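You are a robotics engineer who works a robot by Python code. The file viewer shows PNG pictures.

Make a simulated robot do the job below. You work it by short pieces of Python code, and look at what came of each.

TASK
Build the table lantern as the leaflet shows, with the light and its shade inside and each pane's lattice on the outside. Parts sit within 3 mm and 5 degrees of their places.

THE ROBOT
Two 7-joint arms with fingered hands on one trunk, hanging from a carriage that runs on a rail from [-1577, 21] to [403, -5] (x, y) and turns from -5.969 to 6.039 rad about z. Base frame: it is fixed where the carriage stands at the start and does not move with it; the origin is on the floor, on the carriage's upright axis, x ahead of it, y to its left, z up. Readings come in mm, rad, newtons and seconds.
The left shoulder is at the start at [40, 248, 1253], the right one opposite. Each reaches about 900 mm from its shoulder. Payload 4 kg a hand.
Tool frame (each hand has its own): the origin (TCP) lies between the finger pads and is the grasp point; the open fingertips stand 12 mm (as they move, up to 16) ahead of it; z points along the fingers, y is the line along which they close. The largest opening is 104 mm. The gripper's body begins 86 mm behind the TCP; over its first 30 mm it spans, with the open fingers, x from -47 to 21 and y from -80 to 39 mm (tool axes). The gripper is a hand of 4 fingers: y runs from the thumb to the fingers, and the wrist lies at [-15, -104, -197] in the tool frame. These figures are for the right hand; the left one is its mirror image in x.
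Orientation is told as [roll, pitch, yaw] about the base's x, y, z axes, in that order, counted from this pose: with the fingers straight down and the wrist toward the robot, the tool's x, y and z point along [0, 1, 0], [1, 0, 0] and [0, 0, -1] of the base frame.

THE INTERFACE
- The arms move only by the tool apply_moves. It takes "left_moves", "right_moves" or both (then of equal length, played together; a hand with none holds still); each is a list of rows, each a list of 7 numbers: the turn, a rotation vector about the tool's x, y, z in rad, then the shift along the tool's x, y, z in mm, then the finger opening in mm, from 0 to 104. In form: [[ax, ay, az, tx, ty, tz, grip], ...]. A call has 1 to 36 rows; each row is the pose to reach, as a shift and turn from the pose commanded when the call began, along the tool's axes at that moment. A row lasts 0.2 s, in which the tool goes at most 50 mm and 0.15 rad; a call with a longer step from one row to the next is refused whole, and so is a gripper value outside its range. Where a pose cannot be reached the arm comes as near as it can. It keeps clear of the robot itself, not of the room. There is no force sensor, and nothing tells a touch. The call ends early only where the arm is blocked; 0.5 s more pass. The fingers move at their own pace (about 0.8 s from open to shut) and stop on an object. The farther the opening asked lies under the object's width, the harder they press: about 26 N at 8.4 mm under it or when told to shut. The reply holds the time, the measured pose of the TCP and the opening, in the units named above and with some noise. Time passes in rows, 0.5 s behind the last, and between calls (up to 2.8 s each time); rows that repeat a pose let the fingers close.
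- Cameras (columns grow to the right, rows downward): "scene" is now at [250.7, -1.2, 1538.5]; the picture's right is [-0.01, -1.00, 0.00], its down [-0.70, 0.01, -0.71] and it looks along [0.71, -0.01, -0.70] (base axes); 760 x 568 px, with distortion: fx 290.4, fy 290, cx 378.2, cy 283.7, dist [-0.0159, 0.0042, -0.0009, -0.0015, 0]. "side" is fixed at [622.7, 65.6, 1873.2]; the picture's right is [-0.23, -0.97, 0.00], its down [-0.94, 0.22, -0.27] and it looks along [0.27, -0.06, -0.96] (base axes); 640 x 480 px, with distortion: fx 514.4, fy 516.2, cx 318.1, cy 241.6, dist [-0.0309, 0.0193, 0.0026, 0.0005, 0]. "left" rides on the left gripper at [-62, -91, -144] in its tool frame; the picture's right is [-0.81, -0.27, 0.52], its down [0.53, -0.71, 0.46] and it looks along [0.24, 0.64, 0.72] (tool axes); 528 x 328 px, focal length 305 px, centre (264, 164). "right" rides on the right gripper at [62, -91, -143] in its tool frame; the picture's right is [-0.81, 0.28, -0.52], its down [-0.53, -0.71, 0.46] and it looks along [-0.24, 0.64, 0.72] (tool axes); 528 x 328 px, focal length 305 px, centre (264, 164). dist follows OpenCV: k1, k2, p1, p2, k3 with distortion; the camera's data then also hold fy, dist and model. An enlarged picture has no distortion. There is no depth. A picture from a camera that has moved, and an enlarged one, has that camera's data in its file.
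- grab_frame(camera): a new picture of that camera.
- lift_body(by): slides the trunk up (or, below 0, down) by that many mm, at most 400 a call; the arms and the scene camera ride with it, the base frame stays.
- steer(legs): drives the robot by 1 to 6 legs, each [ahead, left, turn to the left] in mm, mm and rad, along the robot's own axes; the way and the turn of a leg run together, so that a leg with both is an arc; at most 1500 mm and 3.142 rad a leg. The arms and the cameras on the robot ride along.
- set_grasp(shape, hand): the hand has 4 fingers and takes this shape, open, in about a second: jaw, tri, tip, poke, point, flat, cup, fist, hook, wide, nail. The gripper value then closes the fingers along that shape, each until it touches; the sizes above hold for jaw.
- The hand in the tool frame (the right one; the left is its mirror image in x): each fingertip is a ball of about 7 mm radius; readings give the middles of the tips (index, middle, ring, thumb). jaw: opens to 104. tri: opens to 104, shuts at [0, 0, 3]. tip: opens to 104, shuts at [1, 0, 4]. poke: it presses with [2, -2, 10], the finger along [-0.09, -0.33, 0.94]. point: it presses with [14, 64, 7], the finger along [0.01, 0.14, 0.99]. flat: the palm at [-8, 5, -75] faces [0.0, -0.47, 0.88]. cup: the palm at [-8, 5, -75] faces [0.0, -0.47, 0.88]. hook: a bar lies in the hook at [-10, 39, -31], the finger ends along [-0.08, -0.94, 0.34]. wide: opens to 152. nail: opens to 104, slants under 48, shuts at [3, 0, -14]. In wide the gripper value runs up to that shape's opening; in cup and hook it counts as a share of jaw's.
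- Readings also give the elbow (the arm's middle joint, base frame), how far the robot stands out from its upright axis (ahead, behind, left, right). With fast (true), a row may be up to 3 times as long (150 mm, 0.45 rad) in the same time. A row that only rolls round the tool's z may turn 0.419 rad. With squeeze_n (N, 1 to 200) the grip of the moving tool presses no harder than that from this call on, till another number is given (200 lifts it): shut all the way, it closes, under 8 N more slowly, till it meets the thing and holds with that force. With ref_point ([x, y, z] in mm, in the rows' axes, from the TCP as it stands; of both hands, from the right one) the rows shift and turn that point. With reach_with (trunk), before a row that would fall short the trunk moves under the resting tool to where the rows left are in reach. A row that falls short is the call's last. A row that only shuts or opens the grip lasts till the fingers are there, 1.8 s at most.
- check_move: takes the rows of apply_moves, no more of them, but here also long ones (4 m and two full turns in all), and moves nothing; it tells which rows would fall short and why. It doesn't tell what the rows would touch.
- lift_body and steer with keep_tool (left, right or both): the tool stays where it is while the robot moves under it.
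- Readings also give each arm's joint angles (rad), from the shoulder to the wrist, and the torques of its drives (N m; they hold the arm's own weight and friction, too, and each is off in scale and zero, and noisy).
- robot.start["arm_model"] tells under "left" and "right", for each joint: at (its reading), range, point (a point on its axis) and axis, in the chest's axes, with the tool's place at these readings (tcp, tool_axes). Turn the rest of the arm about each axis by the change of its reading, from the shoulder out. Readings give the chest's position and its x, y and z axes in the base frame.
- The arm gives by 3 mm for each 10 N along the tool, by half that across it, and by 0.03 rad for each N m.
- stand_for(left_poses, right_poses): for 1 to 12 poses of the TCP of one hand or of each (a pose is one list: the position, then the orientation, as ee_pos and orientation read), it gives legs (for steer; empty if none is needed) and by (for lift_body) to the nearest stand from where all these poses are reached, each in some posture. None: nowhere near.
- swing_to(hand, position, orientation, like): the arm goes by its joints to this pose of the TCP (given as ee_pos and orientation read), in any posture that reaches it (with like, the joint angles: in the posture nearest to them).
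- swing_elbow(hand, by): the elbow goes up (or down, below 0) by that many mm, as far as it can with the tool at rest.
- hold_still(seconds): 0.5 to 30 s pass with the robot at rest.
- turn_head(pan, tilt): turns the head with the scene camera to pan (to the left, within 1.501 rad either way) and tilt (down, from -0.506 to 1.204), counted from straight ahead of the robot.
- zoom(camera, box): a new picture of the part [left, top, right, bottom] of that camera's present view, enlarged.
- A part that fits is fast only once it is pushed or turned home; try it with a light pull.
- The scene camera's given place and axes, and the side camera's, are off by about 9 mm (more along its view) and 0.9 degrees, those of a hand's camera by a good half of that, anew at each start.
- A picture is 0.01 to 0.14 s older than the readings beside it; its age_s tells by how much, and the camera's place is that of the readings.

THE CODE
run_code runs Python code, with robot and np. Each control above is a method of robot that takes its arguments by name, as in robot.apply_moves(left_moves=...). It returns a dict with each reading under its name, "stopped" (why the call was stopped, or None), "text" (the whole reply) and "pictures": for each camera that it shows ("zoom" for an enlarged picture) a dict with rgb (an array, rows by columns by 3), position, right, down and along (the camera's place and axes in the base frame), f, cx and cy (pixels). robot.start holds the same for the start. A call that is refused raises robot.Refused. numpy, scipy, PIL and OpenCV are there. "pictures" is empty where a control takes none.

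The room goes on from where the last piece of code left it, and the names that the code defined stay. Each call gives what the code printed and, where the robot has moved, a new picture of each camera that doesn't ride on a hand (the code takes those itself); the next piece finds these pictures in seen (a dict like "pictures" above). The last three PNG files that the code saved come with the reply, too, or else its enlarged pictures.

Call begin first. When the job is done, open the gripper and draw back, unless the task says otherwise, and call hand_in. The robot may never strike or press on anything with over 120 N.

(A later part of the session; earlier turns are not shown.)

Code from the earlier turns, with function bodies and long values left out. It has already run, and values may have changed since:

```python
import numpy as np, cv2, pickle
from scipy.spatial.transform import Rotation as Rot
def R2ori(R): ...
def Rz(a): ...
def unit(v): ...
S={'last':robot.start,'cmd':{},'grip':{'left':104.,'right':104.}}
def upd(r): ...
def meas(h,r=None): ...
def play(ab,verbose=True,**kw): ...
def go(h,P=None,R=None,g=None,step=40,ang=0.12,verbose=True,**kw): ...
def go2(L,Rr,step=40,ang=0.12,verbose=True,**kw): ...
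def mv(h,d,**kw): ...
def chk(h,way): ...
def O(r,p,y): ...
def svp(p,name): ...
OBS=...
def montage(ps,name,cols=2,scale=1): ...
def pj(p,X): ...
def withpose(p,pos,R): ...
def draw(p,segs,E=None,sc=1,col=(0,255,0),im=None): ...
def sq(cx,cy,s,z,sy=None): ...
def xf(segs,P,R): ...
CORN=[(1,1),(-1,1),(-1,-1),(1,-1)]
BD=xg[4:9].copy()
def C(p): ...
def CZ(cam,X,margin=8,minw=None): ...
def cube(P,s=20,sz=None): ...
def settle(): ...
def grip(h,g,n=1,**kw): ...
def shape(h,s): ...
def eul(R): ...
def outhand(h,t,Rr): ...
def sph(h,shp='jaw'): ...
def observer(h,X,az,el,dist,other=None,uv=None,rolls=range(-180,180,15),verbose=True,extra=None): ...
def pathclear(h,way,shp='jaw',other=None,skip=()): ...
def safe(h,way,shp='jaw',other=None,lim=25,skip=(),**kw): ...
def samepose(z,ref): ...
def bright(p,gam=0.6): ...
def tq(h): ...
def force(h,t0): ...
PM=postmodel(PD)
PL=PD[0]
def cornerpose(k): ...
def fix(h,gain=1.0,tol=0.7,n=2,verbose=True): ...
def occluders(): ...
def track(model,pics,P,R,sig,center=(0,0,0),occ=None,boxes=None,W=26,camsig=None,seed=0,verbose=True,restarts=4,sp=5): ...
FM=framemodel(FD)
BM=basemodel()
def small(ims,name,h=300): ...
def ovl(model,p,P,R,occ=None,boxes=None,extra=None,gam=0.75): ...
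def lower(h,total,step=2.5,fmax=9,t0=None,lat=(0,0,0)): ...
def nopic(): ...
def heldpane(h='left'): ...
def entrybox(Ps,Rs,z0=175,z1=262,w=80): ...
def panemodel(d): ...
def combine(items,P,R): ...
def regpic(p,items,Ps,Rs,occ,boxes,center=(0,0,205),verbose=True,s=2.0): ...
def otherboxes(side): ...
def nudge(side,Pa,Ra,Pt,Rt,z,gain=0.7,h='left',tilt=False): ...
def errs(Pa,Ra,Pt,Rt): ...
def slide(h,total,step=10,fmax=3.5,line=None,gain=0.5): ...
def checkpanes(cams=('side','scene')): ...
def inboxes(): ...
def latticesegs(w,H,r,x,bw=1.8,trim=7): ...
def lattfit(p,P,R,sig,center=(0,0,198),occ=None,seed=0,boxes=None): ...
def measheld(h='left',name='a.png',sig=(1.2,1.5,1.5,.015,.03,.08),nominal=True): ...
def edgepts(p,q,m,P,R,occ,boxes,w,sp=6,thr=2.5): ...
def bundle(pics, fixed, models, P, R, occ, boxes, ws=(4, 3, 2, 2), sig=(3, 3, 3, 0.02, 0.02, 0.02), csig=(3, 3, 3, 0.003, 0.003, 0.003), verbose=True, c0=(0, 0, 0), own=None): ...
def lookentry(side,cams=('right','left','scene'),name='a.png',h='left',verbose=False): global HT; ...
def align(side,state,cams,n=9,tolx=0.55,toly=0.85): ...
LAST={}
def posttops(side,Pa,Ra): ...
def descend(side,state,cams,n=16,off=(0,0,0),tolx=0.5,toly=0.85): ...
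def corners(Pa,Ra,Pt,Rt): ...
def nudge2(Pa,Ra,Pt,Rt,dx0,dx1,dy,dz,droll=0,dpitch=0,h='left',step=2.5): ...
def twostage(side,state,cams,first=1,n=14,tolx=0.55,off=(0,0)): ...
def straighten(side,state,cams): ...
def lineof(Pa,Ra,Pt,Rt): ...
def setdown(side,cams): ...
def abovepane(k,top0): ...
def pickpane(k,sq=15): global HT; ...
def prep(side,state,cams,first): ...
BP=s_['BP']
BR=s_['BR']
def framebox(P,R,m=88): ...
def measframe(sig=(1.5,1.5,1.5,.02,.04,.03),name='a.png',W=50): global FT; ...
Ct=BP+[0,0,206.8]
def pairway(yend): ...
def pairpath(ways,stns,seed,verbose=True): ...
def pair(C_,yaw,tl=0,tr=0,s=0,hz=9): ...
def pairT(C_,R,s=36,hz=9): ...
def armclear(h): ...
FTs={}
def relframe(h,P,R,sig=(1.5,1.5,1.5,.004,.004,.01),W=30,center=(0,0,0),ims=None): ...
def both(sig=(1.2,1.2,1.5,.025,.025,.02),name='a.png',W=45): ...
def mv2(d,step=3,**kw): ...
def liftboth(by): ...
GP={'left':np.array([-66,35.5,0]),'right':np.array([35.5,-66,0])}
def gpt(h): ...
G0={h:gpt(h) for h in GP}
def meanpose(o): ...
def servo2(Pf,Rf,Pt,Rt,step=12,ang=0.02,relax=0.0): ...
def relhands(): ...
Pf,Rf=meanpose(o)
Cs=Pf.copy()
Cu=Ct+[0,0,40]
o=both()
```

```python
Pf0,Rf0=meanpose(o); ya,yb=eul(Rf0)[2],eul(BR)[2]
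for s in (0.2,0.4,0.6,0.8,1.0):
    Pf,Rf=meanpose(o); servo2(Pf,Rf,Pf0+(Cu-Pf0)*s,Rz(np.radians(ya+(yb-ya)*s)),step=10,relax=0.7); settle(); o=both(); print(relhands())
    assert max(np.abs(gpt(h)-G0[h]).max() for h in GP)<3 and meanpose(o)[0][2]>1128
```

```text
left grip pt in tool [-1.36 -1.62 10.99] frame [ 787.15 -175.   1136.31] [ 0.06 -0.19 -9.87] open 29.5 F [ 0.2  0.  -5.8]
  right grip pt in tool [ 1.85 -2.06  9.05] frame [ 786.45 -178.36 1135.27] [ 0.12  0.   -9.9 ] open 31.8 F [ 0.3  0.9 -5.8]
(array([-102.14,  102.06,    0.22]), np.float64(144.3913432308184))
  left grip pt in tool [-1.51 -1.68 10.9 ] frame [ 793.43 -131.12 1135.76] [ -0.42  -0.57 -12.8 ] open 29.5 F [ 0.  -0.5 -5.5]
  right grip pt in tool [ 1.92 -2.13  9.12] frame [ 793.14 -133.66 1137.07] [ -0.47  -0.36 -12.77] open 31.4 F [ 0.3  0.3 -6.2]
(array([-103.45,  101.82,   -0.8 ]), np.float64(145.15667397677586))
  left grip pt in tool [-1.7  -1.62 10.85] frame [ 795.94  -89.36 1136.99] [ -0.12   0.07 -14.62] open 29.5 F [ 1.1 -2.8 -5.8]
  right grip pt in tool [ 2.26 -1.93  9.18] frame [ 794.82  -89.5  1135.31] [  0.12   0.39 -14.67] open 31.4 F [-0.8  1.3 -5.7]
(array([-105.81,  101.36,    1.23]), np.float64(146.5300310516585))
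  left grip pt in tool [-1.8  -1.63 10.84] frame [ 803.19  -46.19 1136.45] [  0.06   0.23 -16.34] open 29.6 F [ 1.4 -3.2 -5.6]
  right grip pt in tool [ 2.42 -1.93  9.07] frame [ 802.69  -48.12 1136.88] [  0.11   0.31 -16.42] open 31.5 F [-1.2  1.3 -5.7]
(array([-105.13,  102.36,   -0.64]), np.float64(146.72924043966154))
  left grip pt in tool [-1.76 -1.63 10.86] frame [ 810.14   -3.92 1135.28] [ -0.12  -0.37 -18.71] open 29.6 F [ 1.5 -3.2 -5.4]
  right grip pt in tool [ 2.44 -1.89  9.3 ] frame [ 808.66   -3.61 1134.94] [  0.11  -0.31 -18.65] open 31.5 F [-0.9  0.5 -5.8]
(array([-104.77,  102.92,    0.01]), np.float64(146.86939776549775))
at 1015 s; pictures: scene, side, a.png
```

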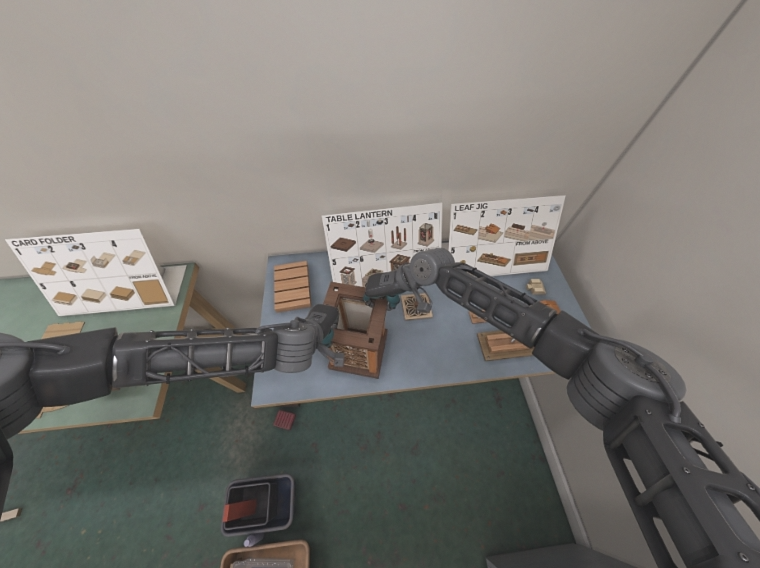

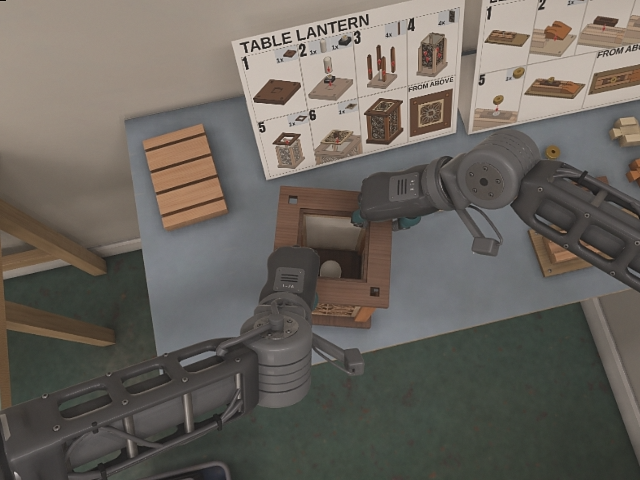

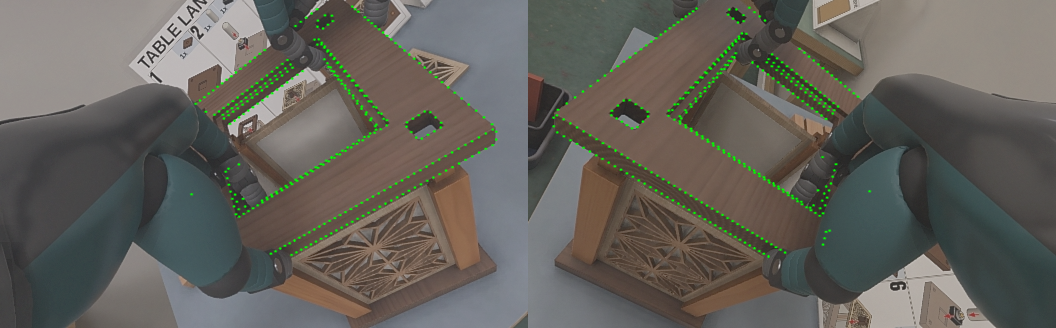

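```python
LANT=combine([(PM,*cornerpose(k)) for k in range(4)]+[(BM,BP,BR)],Ct,BR)
LANT=([s for s in LANT[0]],LANT[1])
fatF=[((-87,-87,-1),(87,-45,15)),((-87,45,-1),(87,87,15)),((-87,-87,-1),(-45,87,15)),((45,-87,-1),(87,87,15))]
def lookframe(name='a.png',verbose=False,cams=('left','right','side','scene')):
    settle(); occ=occluders(); inb=inboxes(); o={}; pics=[]
    for h in GP:
        Pf,Rf,FTs[h]=relframe(h,*outhand(h,*FTs[h]),sig=(.8,.8,1,.015,.015,.015),W=30); o[h]=(Pf,Rf)
    Pm,Rm=meanpose(o)
    X=np.r_[framebox(Pm,Rm,88),np.array([BP+BR@[a*87,b*87,-26] for a,b in CORN])]
    for c in cams:
        p=CZ(c,X,margin=2)
        if c in GP:   # start from the hand's own frame estimate
            D=Rm@o[c][1].T; p=withpose(p,Pm+D@(p['position']-o[c][0]),D@p['_R'])
        pics.append(p)
    # register the outside cameras on the lantern, then find the frame
    bx=inb+[(fatF,Pm,Rm)]; out=[]
    for i,p in enumerate(pics):
        if p['cam'] in GP: continue
        s=1.2 if p['cam']=='scene' else 0.5
        Pa,Ra=track(LANT,[p],Ct,BR,(s,s,s,.001,.001,.001),(0,0,-100),occ,bx,camsig={p['cam']:1e-6},verbose=False,restarts=2,W=14)
        if verbose: print('  reg',p['cam'],BR.T@(Pa-Ct))
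        D=BR@Ra.T; pics[i]=withpose(p,Ct+D@(p['position']-Pa),D@p['_R']); out.append(pics[i])
    Pq,Rq=track(FM,out,Pm,Rm,(1.5,1.5,1,.003,.003,.003),(0,0,0),occ,None,camsig={c:1e-4 for c in cams},W=20,verbose=False,restarts=2)
    if verbose: print('  hands',BR.T@(Pm-Ct),eul(BR.T@Rm),'outside',BR.T@(Pq-Ct),eul(BR.T@Rq))
    D=Rq@Rm.T
    pics=[withpose(p,Pq+D@(p['position']-Pm),D@p['_R']) if p['cam'] in GP else p for p in pics]
    Pa,Ra,qs=bundle(pics,(LANT,Ct,BR),[FM]*len(pics),Pq,Rq,occ,inb,csig=(1.5,1.5,1.5,.002,.002,.002),verbose=verbose,ws=(3.5,2.5,2,2))
    hs=[BR.T@(Pa+Ra@[a*BD[1]/2,b*BD[1]/2,0]-Ct)-[a*BD[1]/2,b*BD[1]/2,0] for a,b in CORN]
    print('frame rel',BR.T@(Pa-Ct),eul(BR.T@Ra),'holes',np.round(hs,1).tolist(),'grips',gpt('left'),gpt('right'))
    LAST.update(qs=qs,occ=occ)
    if name:
        ims=[ovl(LANT,dict(p,rgb=ovl(FM,p,Pa,Ra,occ)),Ct,BR,occ,inb+[(FM[1],Pa,Ra)],gam=1) for p in qs]
        montage([cv2.resize(i,(int(i.shape[1]*400/i.shape[0]),400)) for i in ims],name,2)
    return Pa,Ra
Pa,Ra=lookframe(verbose=True)
```

```text
reg side [-0.17 -0.2   0.16]
  reg scene [0.56 0.08 0.57]
  hands [ 0.68 -0.34 38.97] [-0.03 -0.34 -0.38] outside [-0.02  0.27 40.39] [-0.23 -0.03 -0.28]
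  bundle [('left', 335, 0.34, 195, 0.19), ('right', 346, 0.2, 198, 0.28), ('side', 564, 0.3, 142, 0.34), ('scene', 512, 0.22, 351, 0.26)]
frame rel [ 0.84  0.41 38.73] [-0.03 -0.22 -0.2 ] holes [[1.1, 0.2, 38.9], [1.1, 0.6, 38.4], [0.6, 0.6, 38.5], [0.6, 0.2, 39.0]] grips [-1.72 -1.63 10.82] [ 2.41 -1.96  9.16]
at 1016 s; pictures: scene, side, a.png
```

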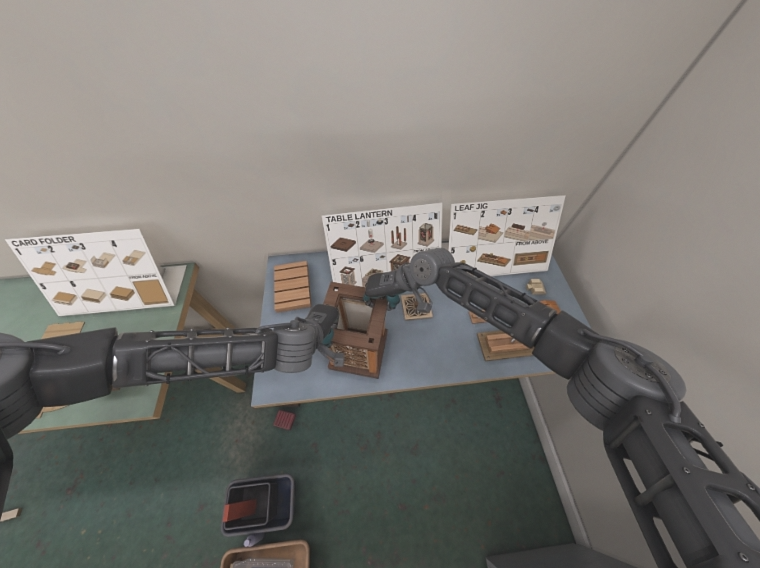

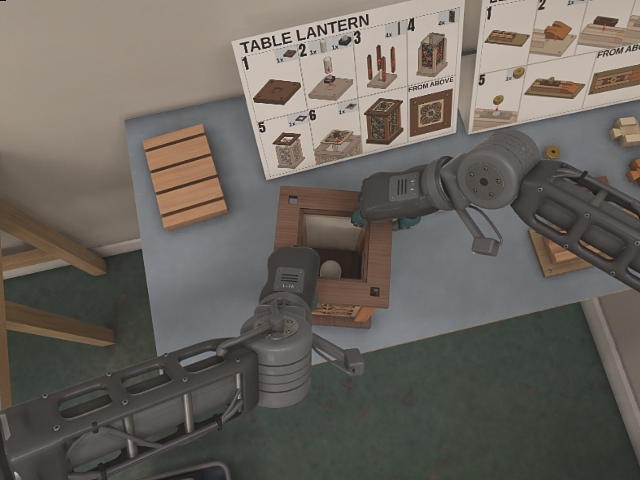

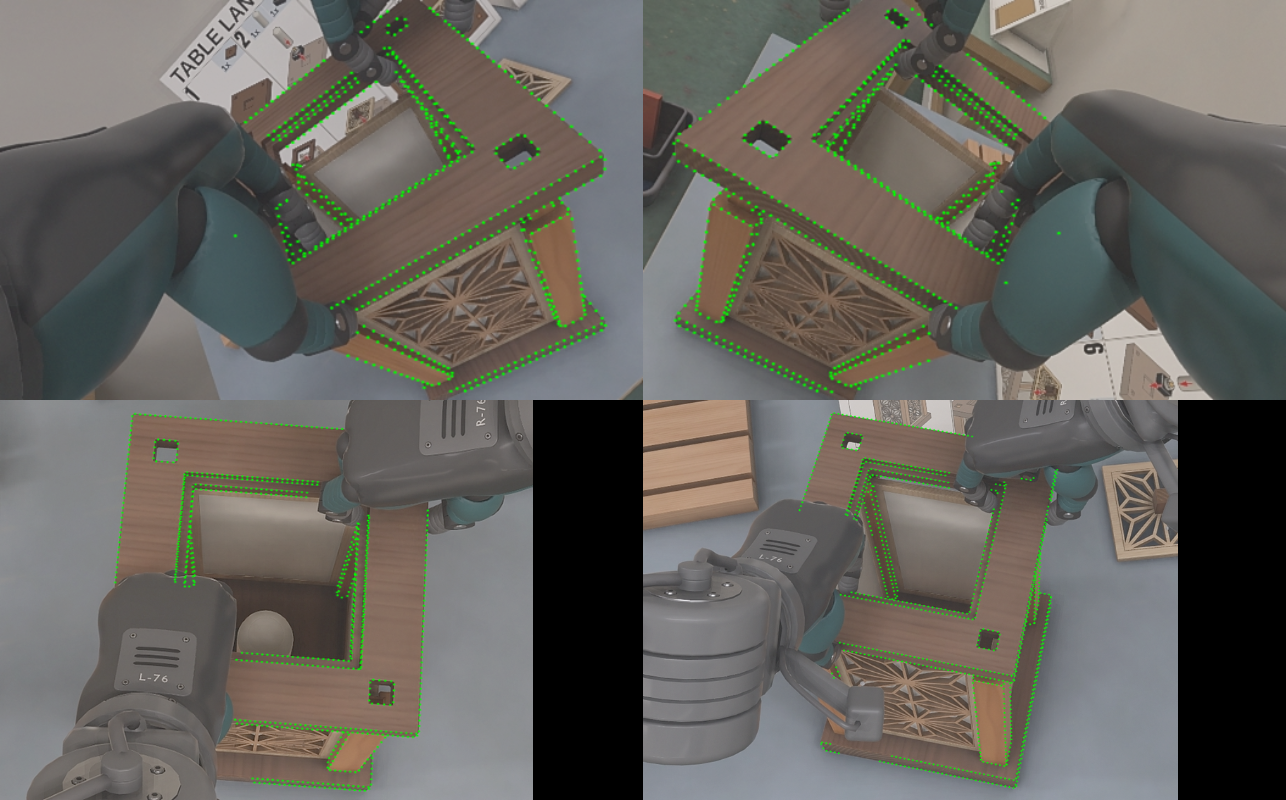

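```python
def nudgeF(Pa,Ra,z,gain=0.7,tg=0.7,off=(0,0),step=4):
    e=BR.T@(Pa-Ct)-[off[0],off[1],0]; a=Rot.from_matrix(BR.T@Ra).as_rotvec()
    Pn=Ct+BR@[off[0]+e[0]*(1-gain),off[1]+e[1]*(1-gain),z]; Rn=BR@Rot.from_rotvec(a*(1-np.array([tg,tg,gain]))).as_matrix()
    servo2(Pa,Ra,Pn,Rn,step=step)
for z in (24,18,16):
    nudgeF(Pa,Ra,z); Pa,Ra=lookframe(name=None,verbose=z==16)
def holepics(name='b.png'):
    ims=[]
    for k in (0,2):
        Pk=cornerpose(k)[0]+[0,0,225]; p=CZ('side',cube(Pk,14),margin=1); u=pj(p,Pk)[0].astype(int); im=bright(p,0.65)['rgb']
        ref=[q for q in LAST['qs'] if q['cam']=='side'][0]; p=samepose(p,ref)
        im2=draw(p,xf(sq(0,0,9.3,PL+12.2),*cornerpose(k)),im=im.copy())
        for i_ in (im,im2): ims.append(cv2.resize(i_[max(0,u[1]-60):u[1]+60,max(0,u[0]-60):u[0]+60],(360,360),interpolation=cv2.INTER_CUBIC))
    montage(ims,name,4)
holepics()
```

```text
frame rel [ 0.31  0.17 24.64] [-0.04 -0.29  0.04] holes [[0.3, 0.2, 24.9], [0.3, 0.1, 24.3], [0.3, 0.1, 24.4], [0.3, 0.2, 25.0]] grips [-1.53 -1.76 10.7 ] [ 2.22 -2.05  9.21]
frame rel [ 0.27  0.69 18.95] [0.08 0.14 0.57] holes [[-0.4, 1.3, 18.9], [-0.4, 0.1, 19.2], [0.9, 0.1, 19.0], [0.9, 1.3, 18.7]] grips [-1.65 -1.68 10.78] [ 2.26 -1.93  9.32]
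  reg side [-0.15 -0.15  0.28]
  reg scene [0.86 0.13 0.03]
  hands [ 0.81 -0.97 15.43] [0.12 0.04 0.35] outside [-0.45 -0.38 16.76] [0.06 0.21 0.45]
  bundle [('left', 338, 0.3, 185, 0.13), ('right', 343, 0.23, 192, 0.32), ('side', 575, 0.28, 135, 0.28), ('scene', 513, 0.22, 306, 0.26)]
frame rel [ 0.32 -0.26 15.61] [0.16 0.15 0.51] holes [[-0.2, 0.3, 15.6], [-0.2, -0.8, 16.0], [0.9, -0.8, 15.6], [0.9, 0.3, 15.3]] grips [-1.61 -1.75 10.88] [ 2.21 -2.    9.19]
at 1020 s; pictures: scene, side, b.png
```

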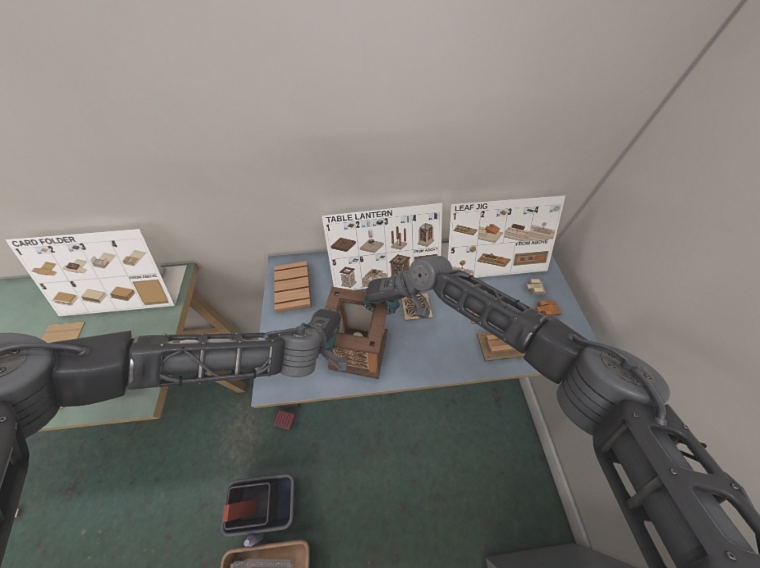

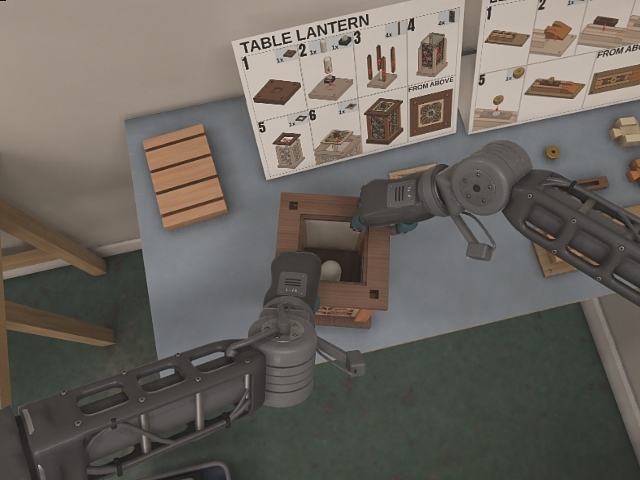

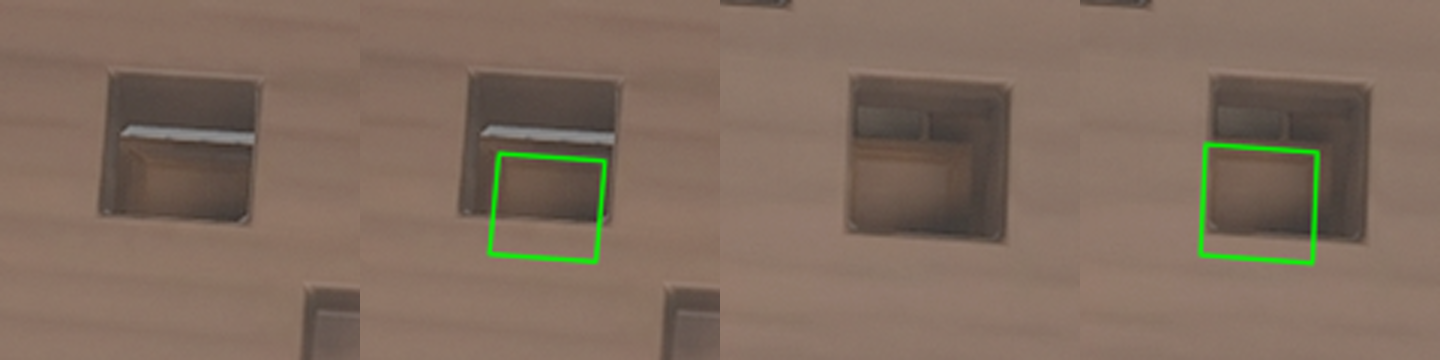

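```python
def holes(Pa,Ra): return np.array([BR.T@(Pa+Ra@[a*BD[1]/2,b*BD[1]/2,0]-Ct)-[a*BD[1]/2,b*BD[1]/2,0] for a,b in CORN])
T0={h:tq(h) for h in GP}
for i in range(10):
    H=holes(Pa,Ra); z=H[:,2].mean(); ex=np.abs(H[:,:2]).max()
    if H[:,2].max()<8.5: print('in'); break
    if H[:,2].min()<12.6 and (ex>2.0 or np.ptp(H[:,2])>2.5): print('caught?'); break
    dz=1.6 if (ex<0.9 or H[:,2].min()<12.0) else (0.5 if H[:,2].min()>13.3 else 0)
    nudgeF(Pa,Ra,z-dz,gain=0.55 if ex>0.6 else 0.2,tg=0.3,step=2); Pa,Ra=lookframe(name=None); print('     F',np.round(force('left',T0['left']),1),np.round(force('right',T0['right']),1))
holepics()
```

```text
frame rel [-0.26 -0.11 13.87] [ 0.19  0.26 -0.02] holes [[-0.2, -0.1, 13.8], [-0.2, -0.1, 14.4], [-0.3, -0.1, 13.9], [-0.3, -0.1, 13.4]] grips [-1.46 -1.77 10.87] [ 2.17 -2.06  9.15]
     F [ 0.1  0.4 -0.7] [ 0.1 -0.7  0.4]
frame rel [ 0.16 -0.61 12.5 ] [0.11 0.18 0.11] holes [[0.0, -0.5, 12.4], [0.0, -0.7, 12.8], [0.3, -0.7, 12.6], [0.3, -0.5, 12.2]] grips [-1.61 -1.67 10.91] [ 2.27 -1.94  9.23]
     F [ 0.4 -0.3 -0.1] [-0.3  1.  -0.1]
frame rel [-0.41 -0.21 10.98] [ 0.07  0.07 -0.11] holes [[-0.3, -0.3, 11.0], [-0.3, -0.1, 11.1], [-0.5, -0.1, 11.0], [-0.5, -0.3, 10.8]] grips [-1.57 -1.72 10.86] [ 2.14 -2.16  8.91]
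     F [-0.9  0.6  1. ] [0.2 0.5 0. ]
frame rel [-0.4   0.02  9.7 ] [ 0.15  0.32 -0.09] holes [[-0.3, -0.1, 9.5], [-0.3, 0.1, 10.2], [-0.5, 0.1, 9.9], [-0.5, -0.1, 9.2]] grips [-1.65 -1.71 10.84] [ 2.22 -2.15  8.89]
     F [ 0.1 -0.5 -0.3] [-0.1  0.8  0.1]
frame rel [-0.37 -0.29  8.02] [-0.13  0.02 -0.27] holes [[-0.1, -0.6, 7.9], [-0.1, 0.0, 7.9], [-0.7, 0.0, 8.2], [-0.7, -0.6, 8.1]] grips [-1.71 -1.7  10.89] [ 2.19 -2.02  9.13]
     F [ 0.1 -1.1 -0.1] [-0.2  0.8 -0.1]
in
at 1025 s; pictures: scene, side, b.png
```

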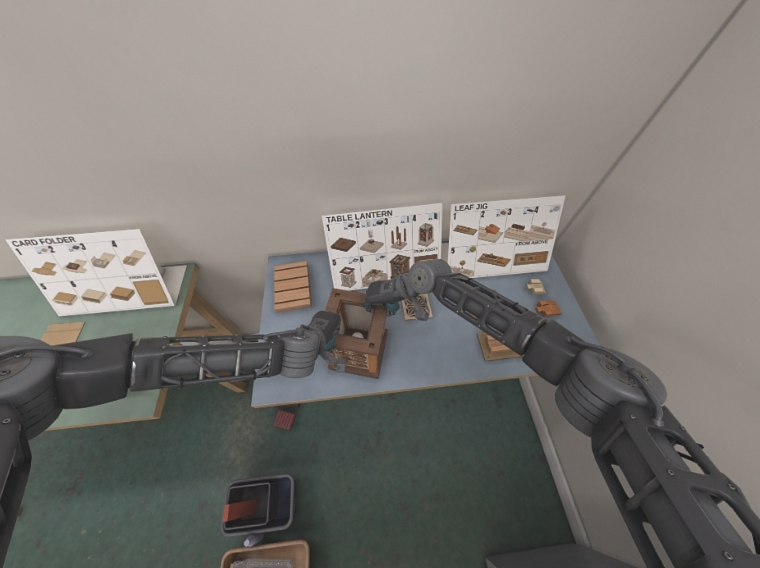

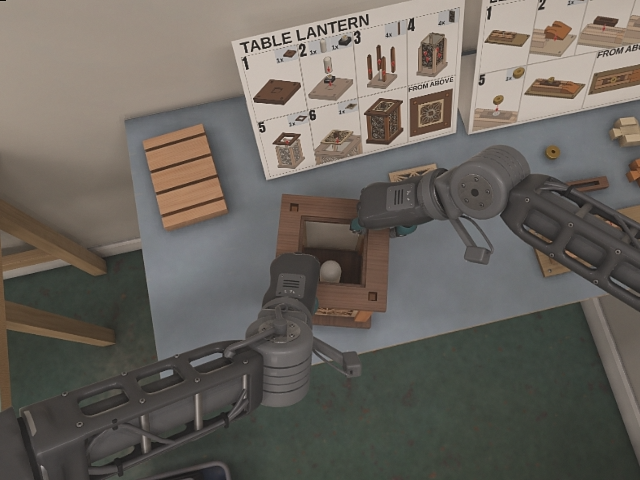

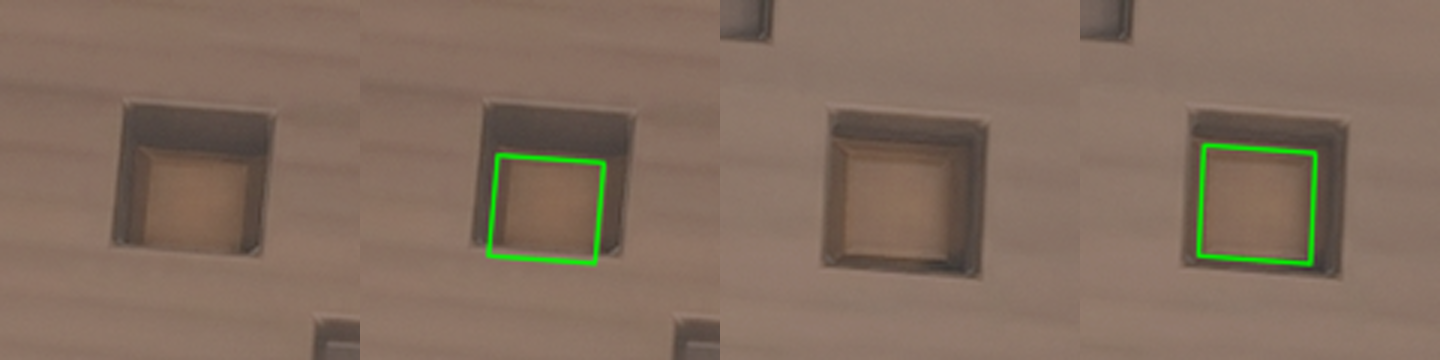

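```python
for i in range(8):
    H=holes(Pa,Ra); z=H[:,2].mean()
    nudgeF(Pa,Ra,z-(2 if z>3 else 1.4),gain=0.3,tg=0.0,step=2); Pa,Ra=lookframe(name=None)
    Fl,Fr=force('left',T0['left']),force('right',T0['right']); print('     F',np.round(Fl,1),np.round(Fr,1))
    if min(Fl[2],Fr[2])>3 or max(Fl[2],Fr[2])>6: break
holepics()
```

```text
frame rel [-0.18 -0.04  6.63] [-0.26 -0.23 -0.51] holes [[0.4, -0.6, 6.6], [0.4, 0.5, 6.1], [-0.7, 0.5, 6.7], [-0.8, -0.6, 7.2]] grips [-0.96 -1.46 10.72] [ 2.28 -1.86  9.3 ]
     F [-0.3 -1.9  0.6] [ 0.1  1.6 -0.1]
frame rel [-0.12 -0.36  4.32] [-0.03  0.   -0.48] holes [[0.4, -0.9, 4.3], [0.4, 0.2, 4.3], [-0.7, 0.2, 4.4], [-0.7, -0.9, 4.3]] grips [-0.79 -1.54 10.77] [ 2.27 -2.04  9.04]
     F [-0.3 -1.2  0.6] [-0.   1.4  0.3]
frame rel [ 0.16 -0.09  3.04] [ 0.01 -0.09 -0.23] holes [[0.4, -0.4, 3.2], [0.4, 0.2, 2.9], [-0.1, 0.2, 2.9], [-0.1, -0.4, 3.1]] grips [-0.53 -1.69 10.47] [ 2.02 -2.06  9.07]
     F [ 0.  -1.5  0.9] [ 0.1  1.  -0.2]
frame rel [0.19 0.06 3.13] [ 0.27  0.08 -0.05] holes [[0.2, -0.0, 3.3], [0.2, 0.1, 3.5], [0.1, 0.1, 2.9], [0.1, -0.0, 2.7]] grips [-0.64 -1.67 10.28] [ 2.12 -1.95  8.78]
     F [-0.2 -1.7  3.7] [-0.2  1.7  2. ]
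frame rel [ 0.3  -0.    3.21] [ 0.28 -0.01 -0.01] holes [[0.3, -0.0, 3.5], [0.3, 0.0, 3.5], [0.3, 0.0, 2.9], [0.3, -0.0, 2.9]] grips [-0.61 -1.69 10.02] [ 2.14 -1.93  8.69]
     F [-0.5 -1.8  5.8] [-0.3  1.2  3.4]
at 1031 s; pictures: scene, side, b.png
```

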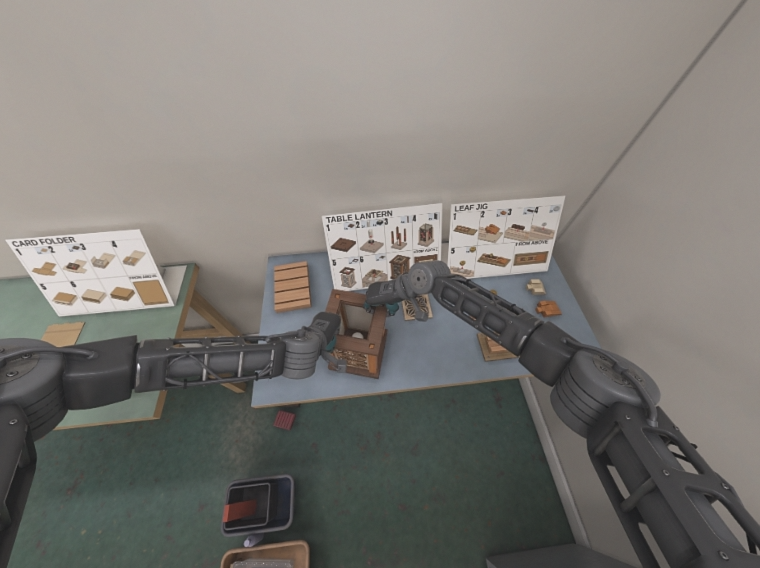

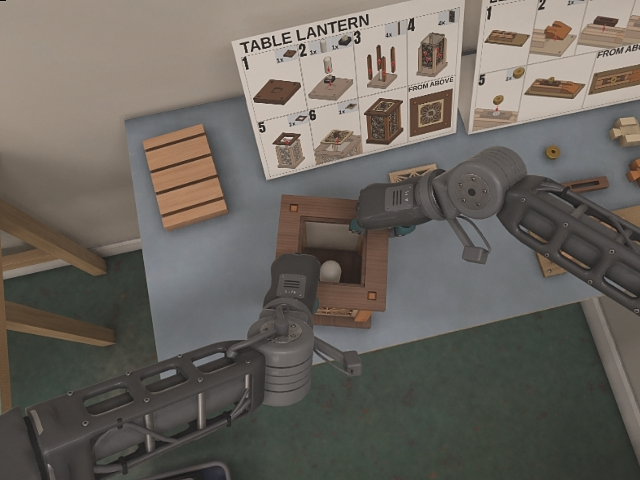

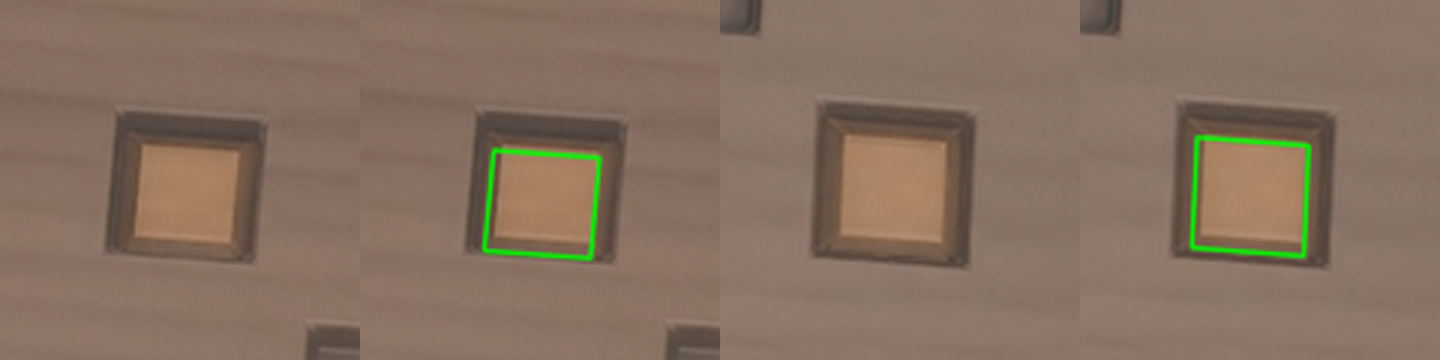

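```python
mv2(np.array([0,0,1.8]),step=2)
for g in (42,54): play({h:[(*S['cmd'][h],float(g))] for h in GP},False)
mv2(np.array([0,0,25.]),step=6)
OBS['frame']=(Ct+[0,0,9],BR,np.array([85,85,9.]))
go2((S['cmd']['left'][0]+[-20,150,60],None,None),(S['cmd']['right'][0]+[-20,-170,60],None,None),step=30)
settle()
Xo=cornerpose(2)[0]+[0,0,207]
for az,el,d in [(-125,0,290),(-140,0,290),(-115,-5,290),(-150,-5,290)]:
    o=observer('right',Xo,az,el,d,other=sph('left','tip'))
    if o: print(az,el,d,pathclear('right',[(o[0],o[1],None)],'tip',sph('left','tip')),chk('right',[(o[0],o[1],None)]).split('\n')[0])
svp(bright(CZ('side',framebox(Ct,BR,90),margin=2),0.75),'a.png')
```

```text
left pos [ 737.7  201.5 1188.9] ori [  0.6  -1.3 -18.2] open 52.8 err [-1.65 -1.63  1.48] [-0.06 -0.01 -0.21] q [ 1.52  1.19 -2.12  2.1   0.49 -0.73  1.28] elb [ 480.  506. 1559.]
right pos [ 803.8 -248.3 1190.3] ori [-1.3 -1.  71.8] open 53.6 err [ 0.08 -1.55 -1.15] [ 0.32 -0.13 -0.12] q [ 1.08  0.71 -1.33  1.26  1.81 -0.96 -1.07] elb [ 458. -469. 1463.]
observer [ 715.58 -187.52 1113.92] [-15. -60.  64.] clear 94 margin 0.43 [ 0.04  0.38 -0.32  1.24  2.43 -0.99 -2.27]
-125 0 290 ({}, np.float64(0.0)) every row is in reach
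observer [ 677.49 -177.84 1121.14] [-26. -59.  58.] clear 97 margin 0.95 [ 0.57  0.87 -1.62  1.54  1.07  0.92 -0.45]
-140 0 290 ({}, np.float64(0.0)) every row is in reach
observer [ 729.68 -185.81 1127.06] [-54. -56. 106.] clear 93 margin 0.36 [ 0.24  0.39 -0.43  1.    2.5  -1.28 -2.63]
-115 -5 290 ({}, np.float64(0.0)) every row is in reach
observer [ 651.13 -165.18 1118.63] [-42. -60.  62.] clear 94 margin 0.95 [ 0.36  0.81 -1.49  1.57  1.14  1.04 -0.79]
-150 -5 290 ({}, np.float64(0.0)) every row is in reach
at 1038 s; pictures: scene, side, a.png
```

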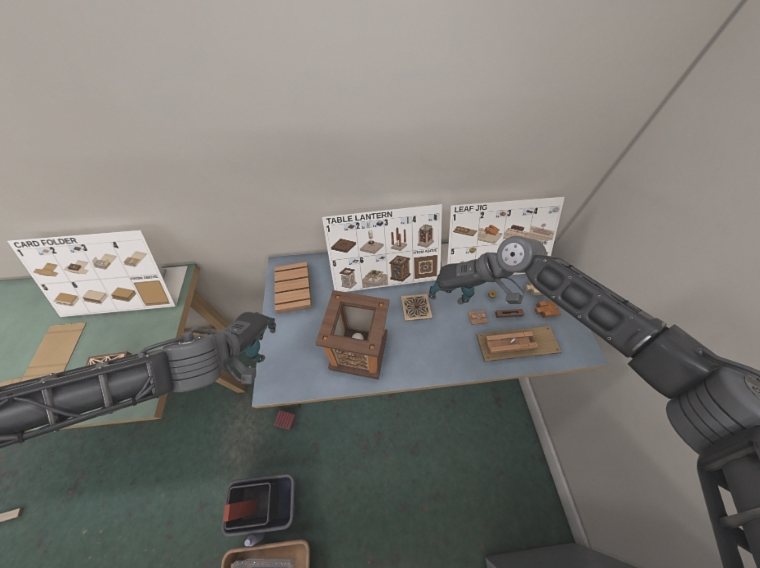

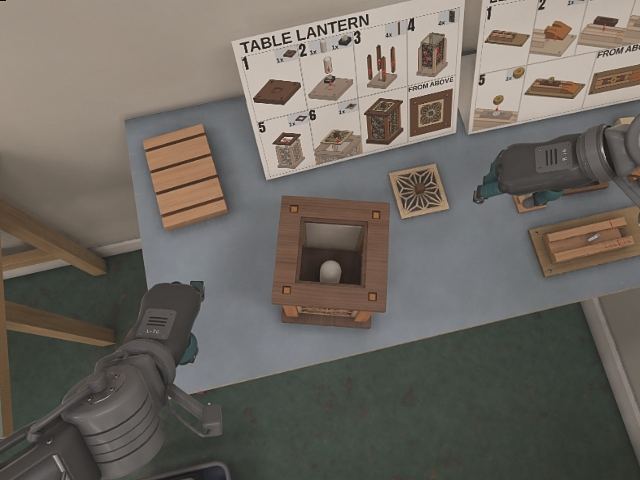

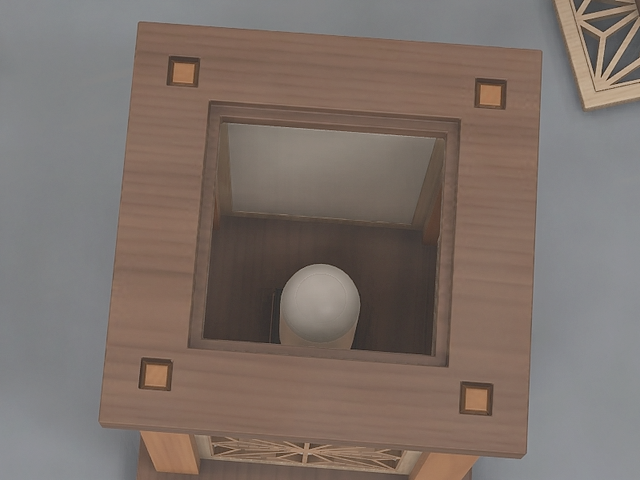

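```python
o=observer('right',Xo,-138,-2,290,other=sph('left','tip'))
safe('right',[(o[0],o[1],None)],'tip',other=sph('left','tip')); settle()
def gappics(name='a.png'):
    a=CZ('right',np.array([Ct+BR@[a*90,b*90,z] for a,b in CORN for z in (-25,25)]),margin=2)
    b=CZ('right',cube(cornerpose(2)[0]+[0,0,207],18),margin=1)
    small([bright(a,0.7),bright(b,0.7)],name,440); return a,b
ga,gb=gappics(); print(ga['position'])
```

```text
observer [ 681.34 -179.8  1117.75] [-28. -60.  62.] clear 98 margin 0.91 [ 0.6   0.84 -1.66  1.47  1.02  0.98 -0.39]
path {} 0.0 every row is in reach
right pos [ 682.9 -180.4 1116.5] ori [-28.9 -60.4  63. ] open 53.6 err [ 1.56 -0.6  -1.25] [ 0.1  -0.35  0.02] q [-0.21  0.27 -0.18  1.46  2.44 -0.85 -2.52] elb [ 196. -329. 1267.]
[ 517.25 -237.53 1086.3 ]
at 1041 s; pictures: scene, side, a.png
```

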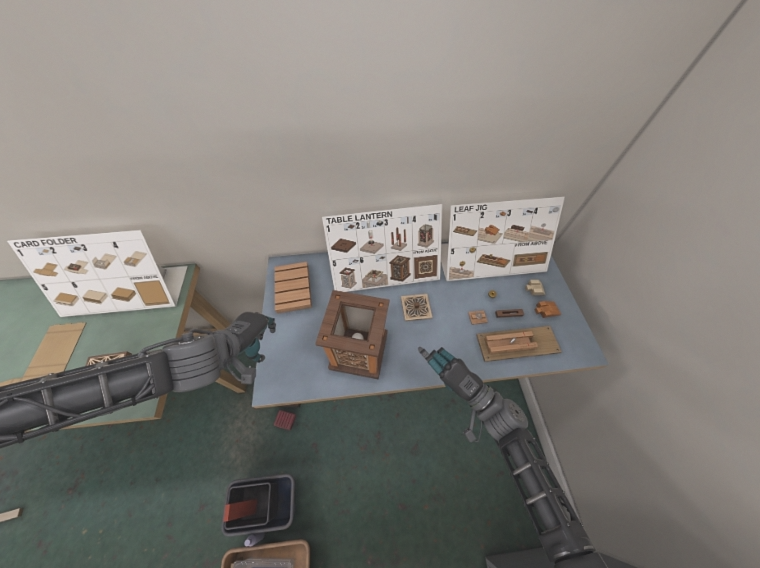

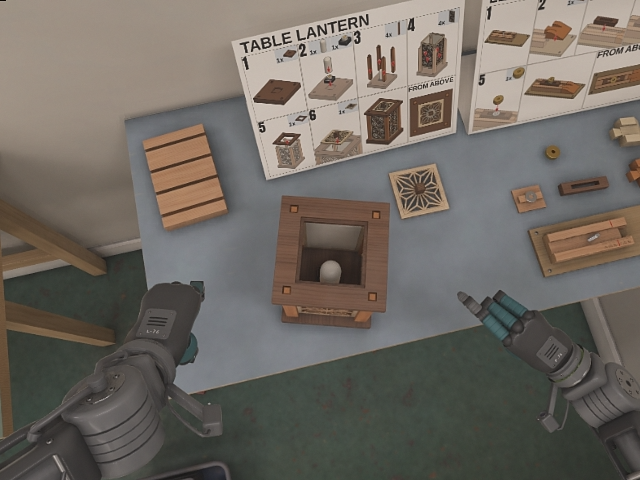

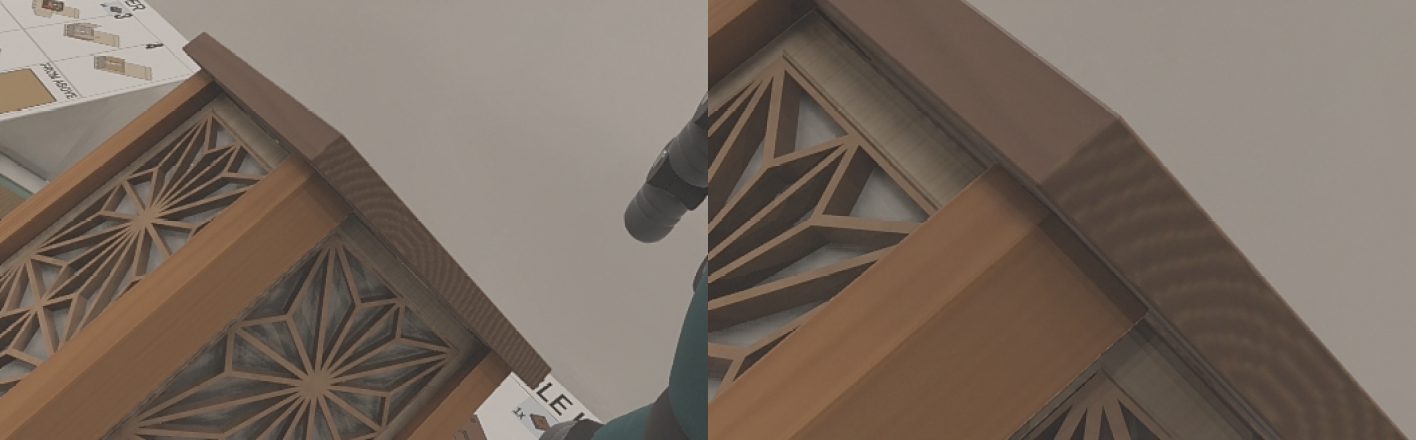

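```python
occ=occluders(); inb=inboxes()
def framecheck(name='a.png',hs=('right',)):
    occ=occluders(); inb=inboxes(); pics=[]; Pm,Rm=Ct+[0,0,1],BR
    X=np.r_[framebox(Pm,Rm,88),np.array([BP+BR@[a*87,b*87,-26] for a,b in CORN])]
    for c in list(hs)+['side','scene']:
        p=CZ(c,X,margin=2); s=2.5 if c in hs else 1.2 if c=='scene' else 0.5
        Pa,Ra=track(LANT,[p],Ct,BR,(s,s,s,.002,.002,.002),(0,0,-100),occ,inb+[(FM[1],Pm,Rm)],camsig={c:1e-6},verbose=False,restarts=3,W=20)
        D=BR@Ra.T; pics.append(withpose(p,Ct+D@(p['position']-Pa),D@p['_R'])); print(' reg',c,BR.T@(Pa-Ct))
    Pq,Rq=track(FM,pics,Pm,Rm,(1,1,2,.005,.005,.005),(0,0,0),occ,None,camsig={p['cam']:1e-4 for p in pics},W=20,verbose=False)
    Pa,Ra,qs=bundle(pics,(LANT,Ct,BR),[FM]*len(pics),Pq,Rq,occ,inb,csig=(1.5,1.5,1.5,.002,.002,.002),ws=(3,2.5,2,2))
    print('frame rel',BR.T@(Pa-Ct),eul(BR.T@Ra),np.round(holes(Pa,Ra),1).tolist()); return Pa,Ra,qs
Pa,Ra,qs=framecheck()
z=samepose(gb,qs[0]); z2=samepose(ga,qs[0])
small([ovl(LANT,dict(p,rgb=ovl(FM,p,Pa,Ra,occ)),Ct,BR,occ,inb+[(FM[1],Pa,Ra)],gam=1) for p in (z2,z)],'a.png',440)
```

```text
reg right [-0.5  -1.89 -0.59]
 reg side [-0.23 -0.19  0.2 ]
 reg scene [ 1.16  0.59 -1.34]
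  bundle [('right', 110, 0.21, 223, 0.1), ('side', 874, 0.29, 214, 0.22), ('scene', 808, 0.23, 420, 0.24)]
frame rel [-0.69 -0.24  2.03] [ 0.07  0.   -0.08] [[-0.6, -0.3, 2.1], [-0.6, -0.2, 2.1], [-0.8, -0.2, 2.0], [-0.8, -0.3, 2.0]]
at 1041 s; pictures: a.png
```

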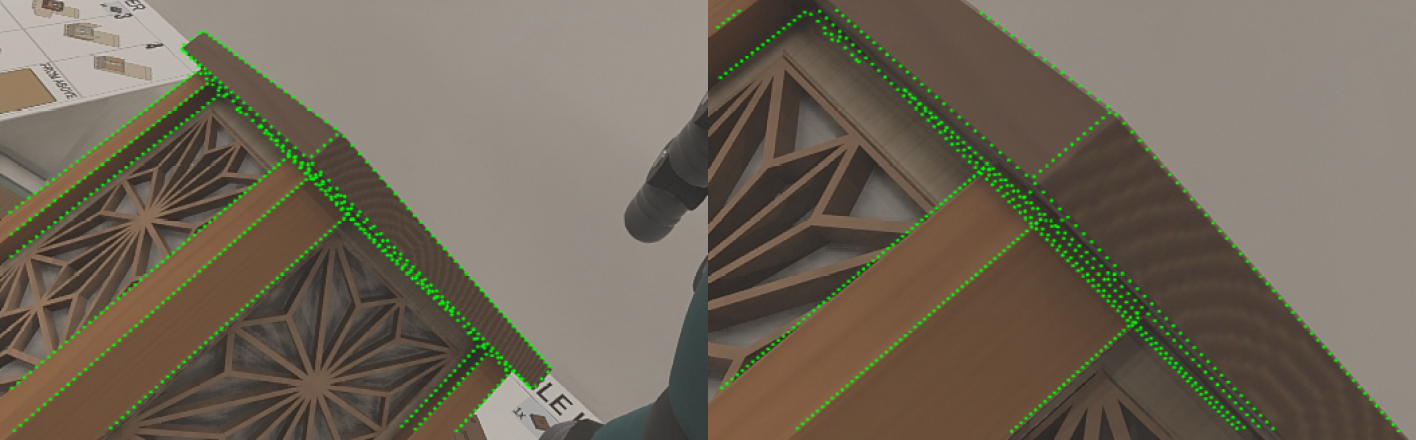

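```python
shape('left','poke'); grip('left',104); settle(); print(S['last']['left_fingertips'],S['last']['left_opening'])
fd=unit([0.09,-0.33,0.94]); tipL=np.array([-2,-2,10.])
def pokeR(yaw):
    R=O(0,0,yaw); d=R@fd; return Rot.align_vectors([[0,0,-1]],[d])[0].as_matrix()@R
ztop=Ct[2]+15
PP={k:Ct*[1,1,0]+BR@[CORN[k][0]*63,CORN[k][1]*50,0]+[0,0,ztop] for k in range(4)}
Rk=pokeR(-50); print(np.degrees(R2ori(Rk)))
way=[(PP[k]-Rk@tipL+[0,0,dz],Rk,None) for k in (2,1,0,3) for dz in (40,-8)]
print(chk('left',way).split('\n')[0]); print(pathclear('left',way[:1],'tip',sph('right','tip'))); nopic()
```

```text
[[-1.4, -0.9, 3.1], [8.6, -4.4, -46.7], [24.4, -6.9, -55.3], [-5.8, -3.7, -41.4]] 0.0
[ -5.47 -19.26 -49.07]
every row is in reach
({'post2': 50, 'p_near': 54, 'frame': 28}, np.float64(0.0))
at 1044 s; pictures: scene, side, n.png
```

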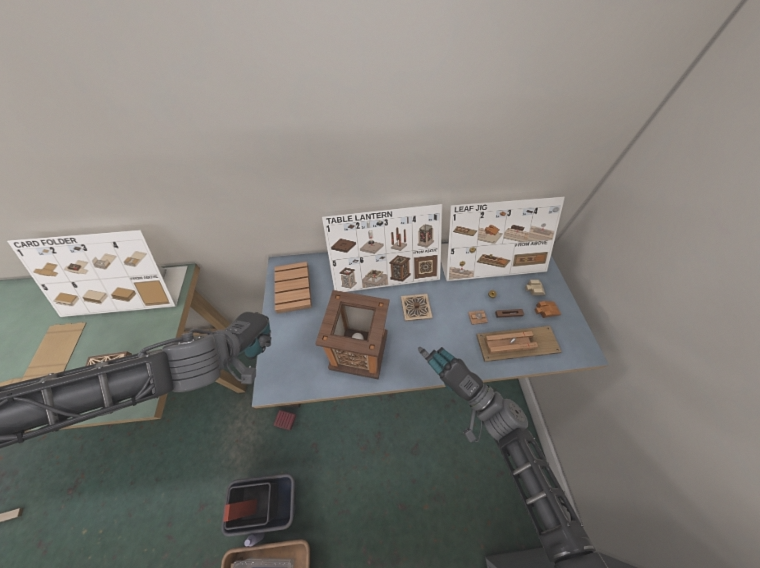

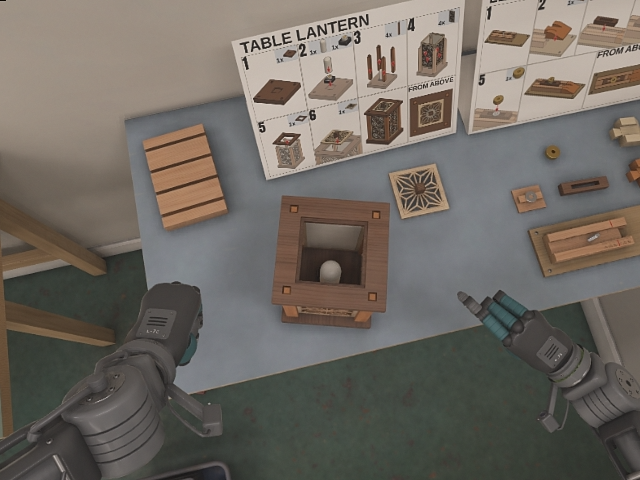

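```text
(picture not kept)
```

```python
Rk=O(0,0,-45)
def press(k,fmax=17,watch=True):
    P=PP[k]-Rk@tipL
    safe('left',[(np.r_[S['cmd']['left'][0][:2],max(P[2]+45,S['cmd']['left'][0][2])],None,None),(P+[0,0,45],Rk,None)],'tip',other=sph('right','tip'),lim=20,verbose=False)
    go('left',P+[0,0,6],Rk,step=12,verbose=False); fix('left',verbose=False)
    box=cube(cornerpose(2)[0]+[0,0,207],18); a=CZ('right',box,margin=1)
    P0=meas('left')[0]; done,t0=lower('left',22,step=1.5,fmax=fmax); print('drift',(meas('left')[0]-P0)[:2])
    b=CZ('right',box,margin=1)
    mv('left',[0,0,done],step=2.5,verbose=False); mv('left',[0,0,30],step=12,verbose=False); c=CZ('right',box,margin=1)
    return a,b,c
a,b,c=press(2); small([bright(p,0.7) for p in (a,b,c)],'a.png',328)
```

```text
path {'post1': 59, 'frame': 42} 0.0 every row is in reach
    (1.5, np.float64(2.1), [-0.2, 0.7, 0.3])
    (3.0, np.float64(3.1), [0.6, -0.4, -0.9])
    (4.5, np.float64(4.0), [1.5, -1.4, -2.3])
    (6.0, np.float64(5.9), [1.0, -0.8, -1.2])
    (7.5, np.float64(6.6), [0.5, -0.2, -0.3])
    (9.0, np.float64(6.5), [2.0, -2.2, 0.3])
    (10.5, np.float64(7.0), [1.5, -1.5, 2.3])
    (12.0, np.float64(6.5), [1.2, -1.1, 5.5])
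    (13.5, np.float64(7.7), [0.5, 0.2, 7.7])
    (15.0, np.float64(7.5), [1.5, -1.0, 10.5])
    (16.5, np.float64(7.4), [0.2, 0.6, 14.8])
    (18.0, np.float64(7.6), [-0.1, 0.5, 17.9])
drift [ 1.6 -2.4]
at 1059 s; pictures: scene, side, a.png
```

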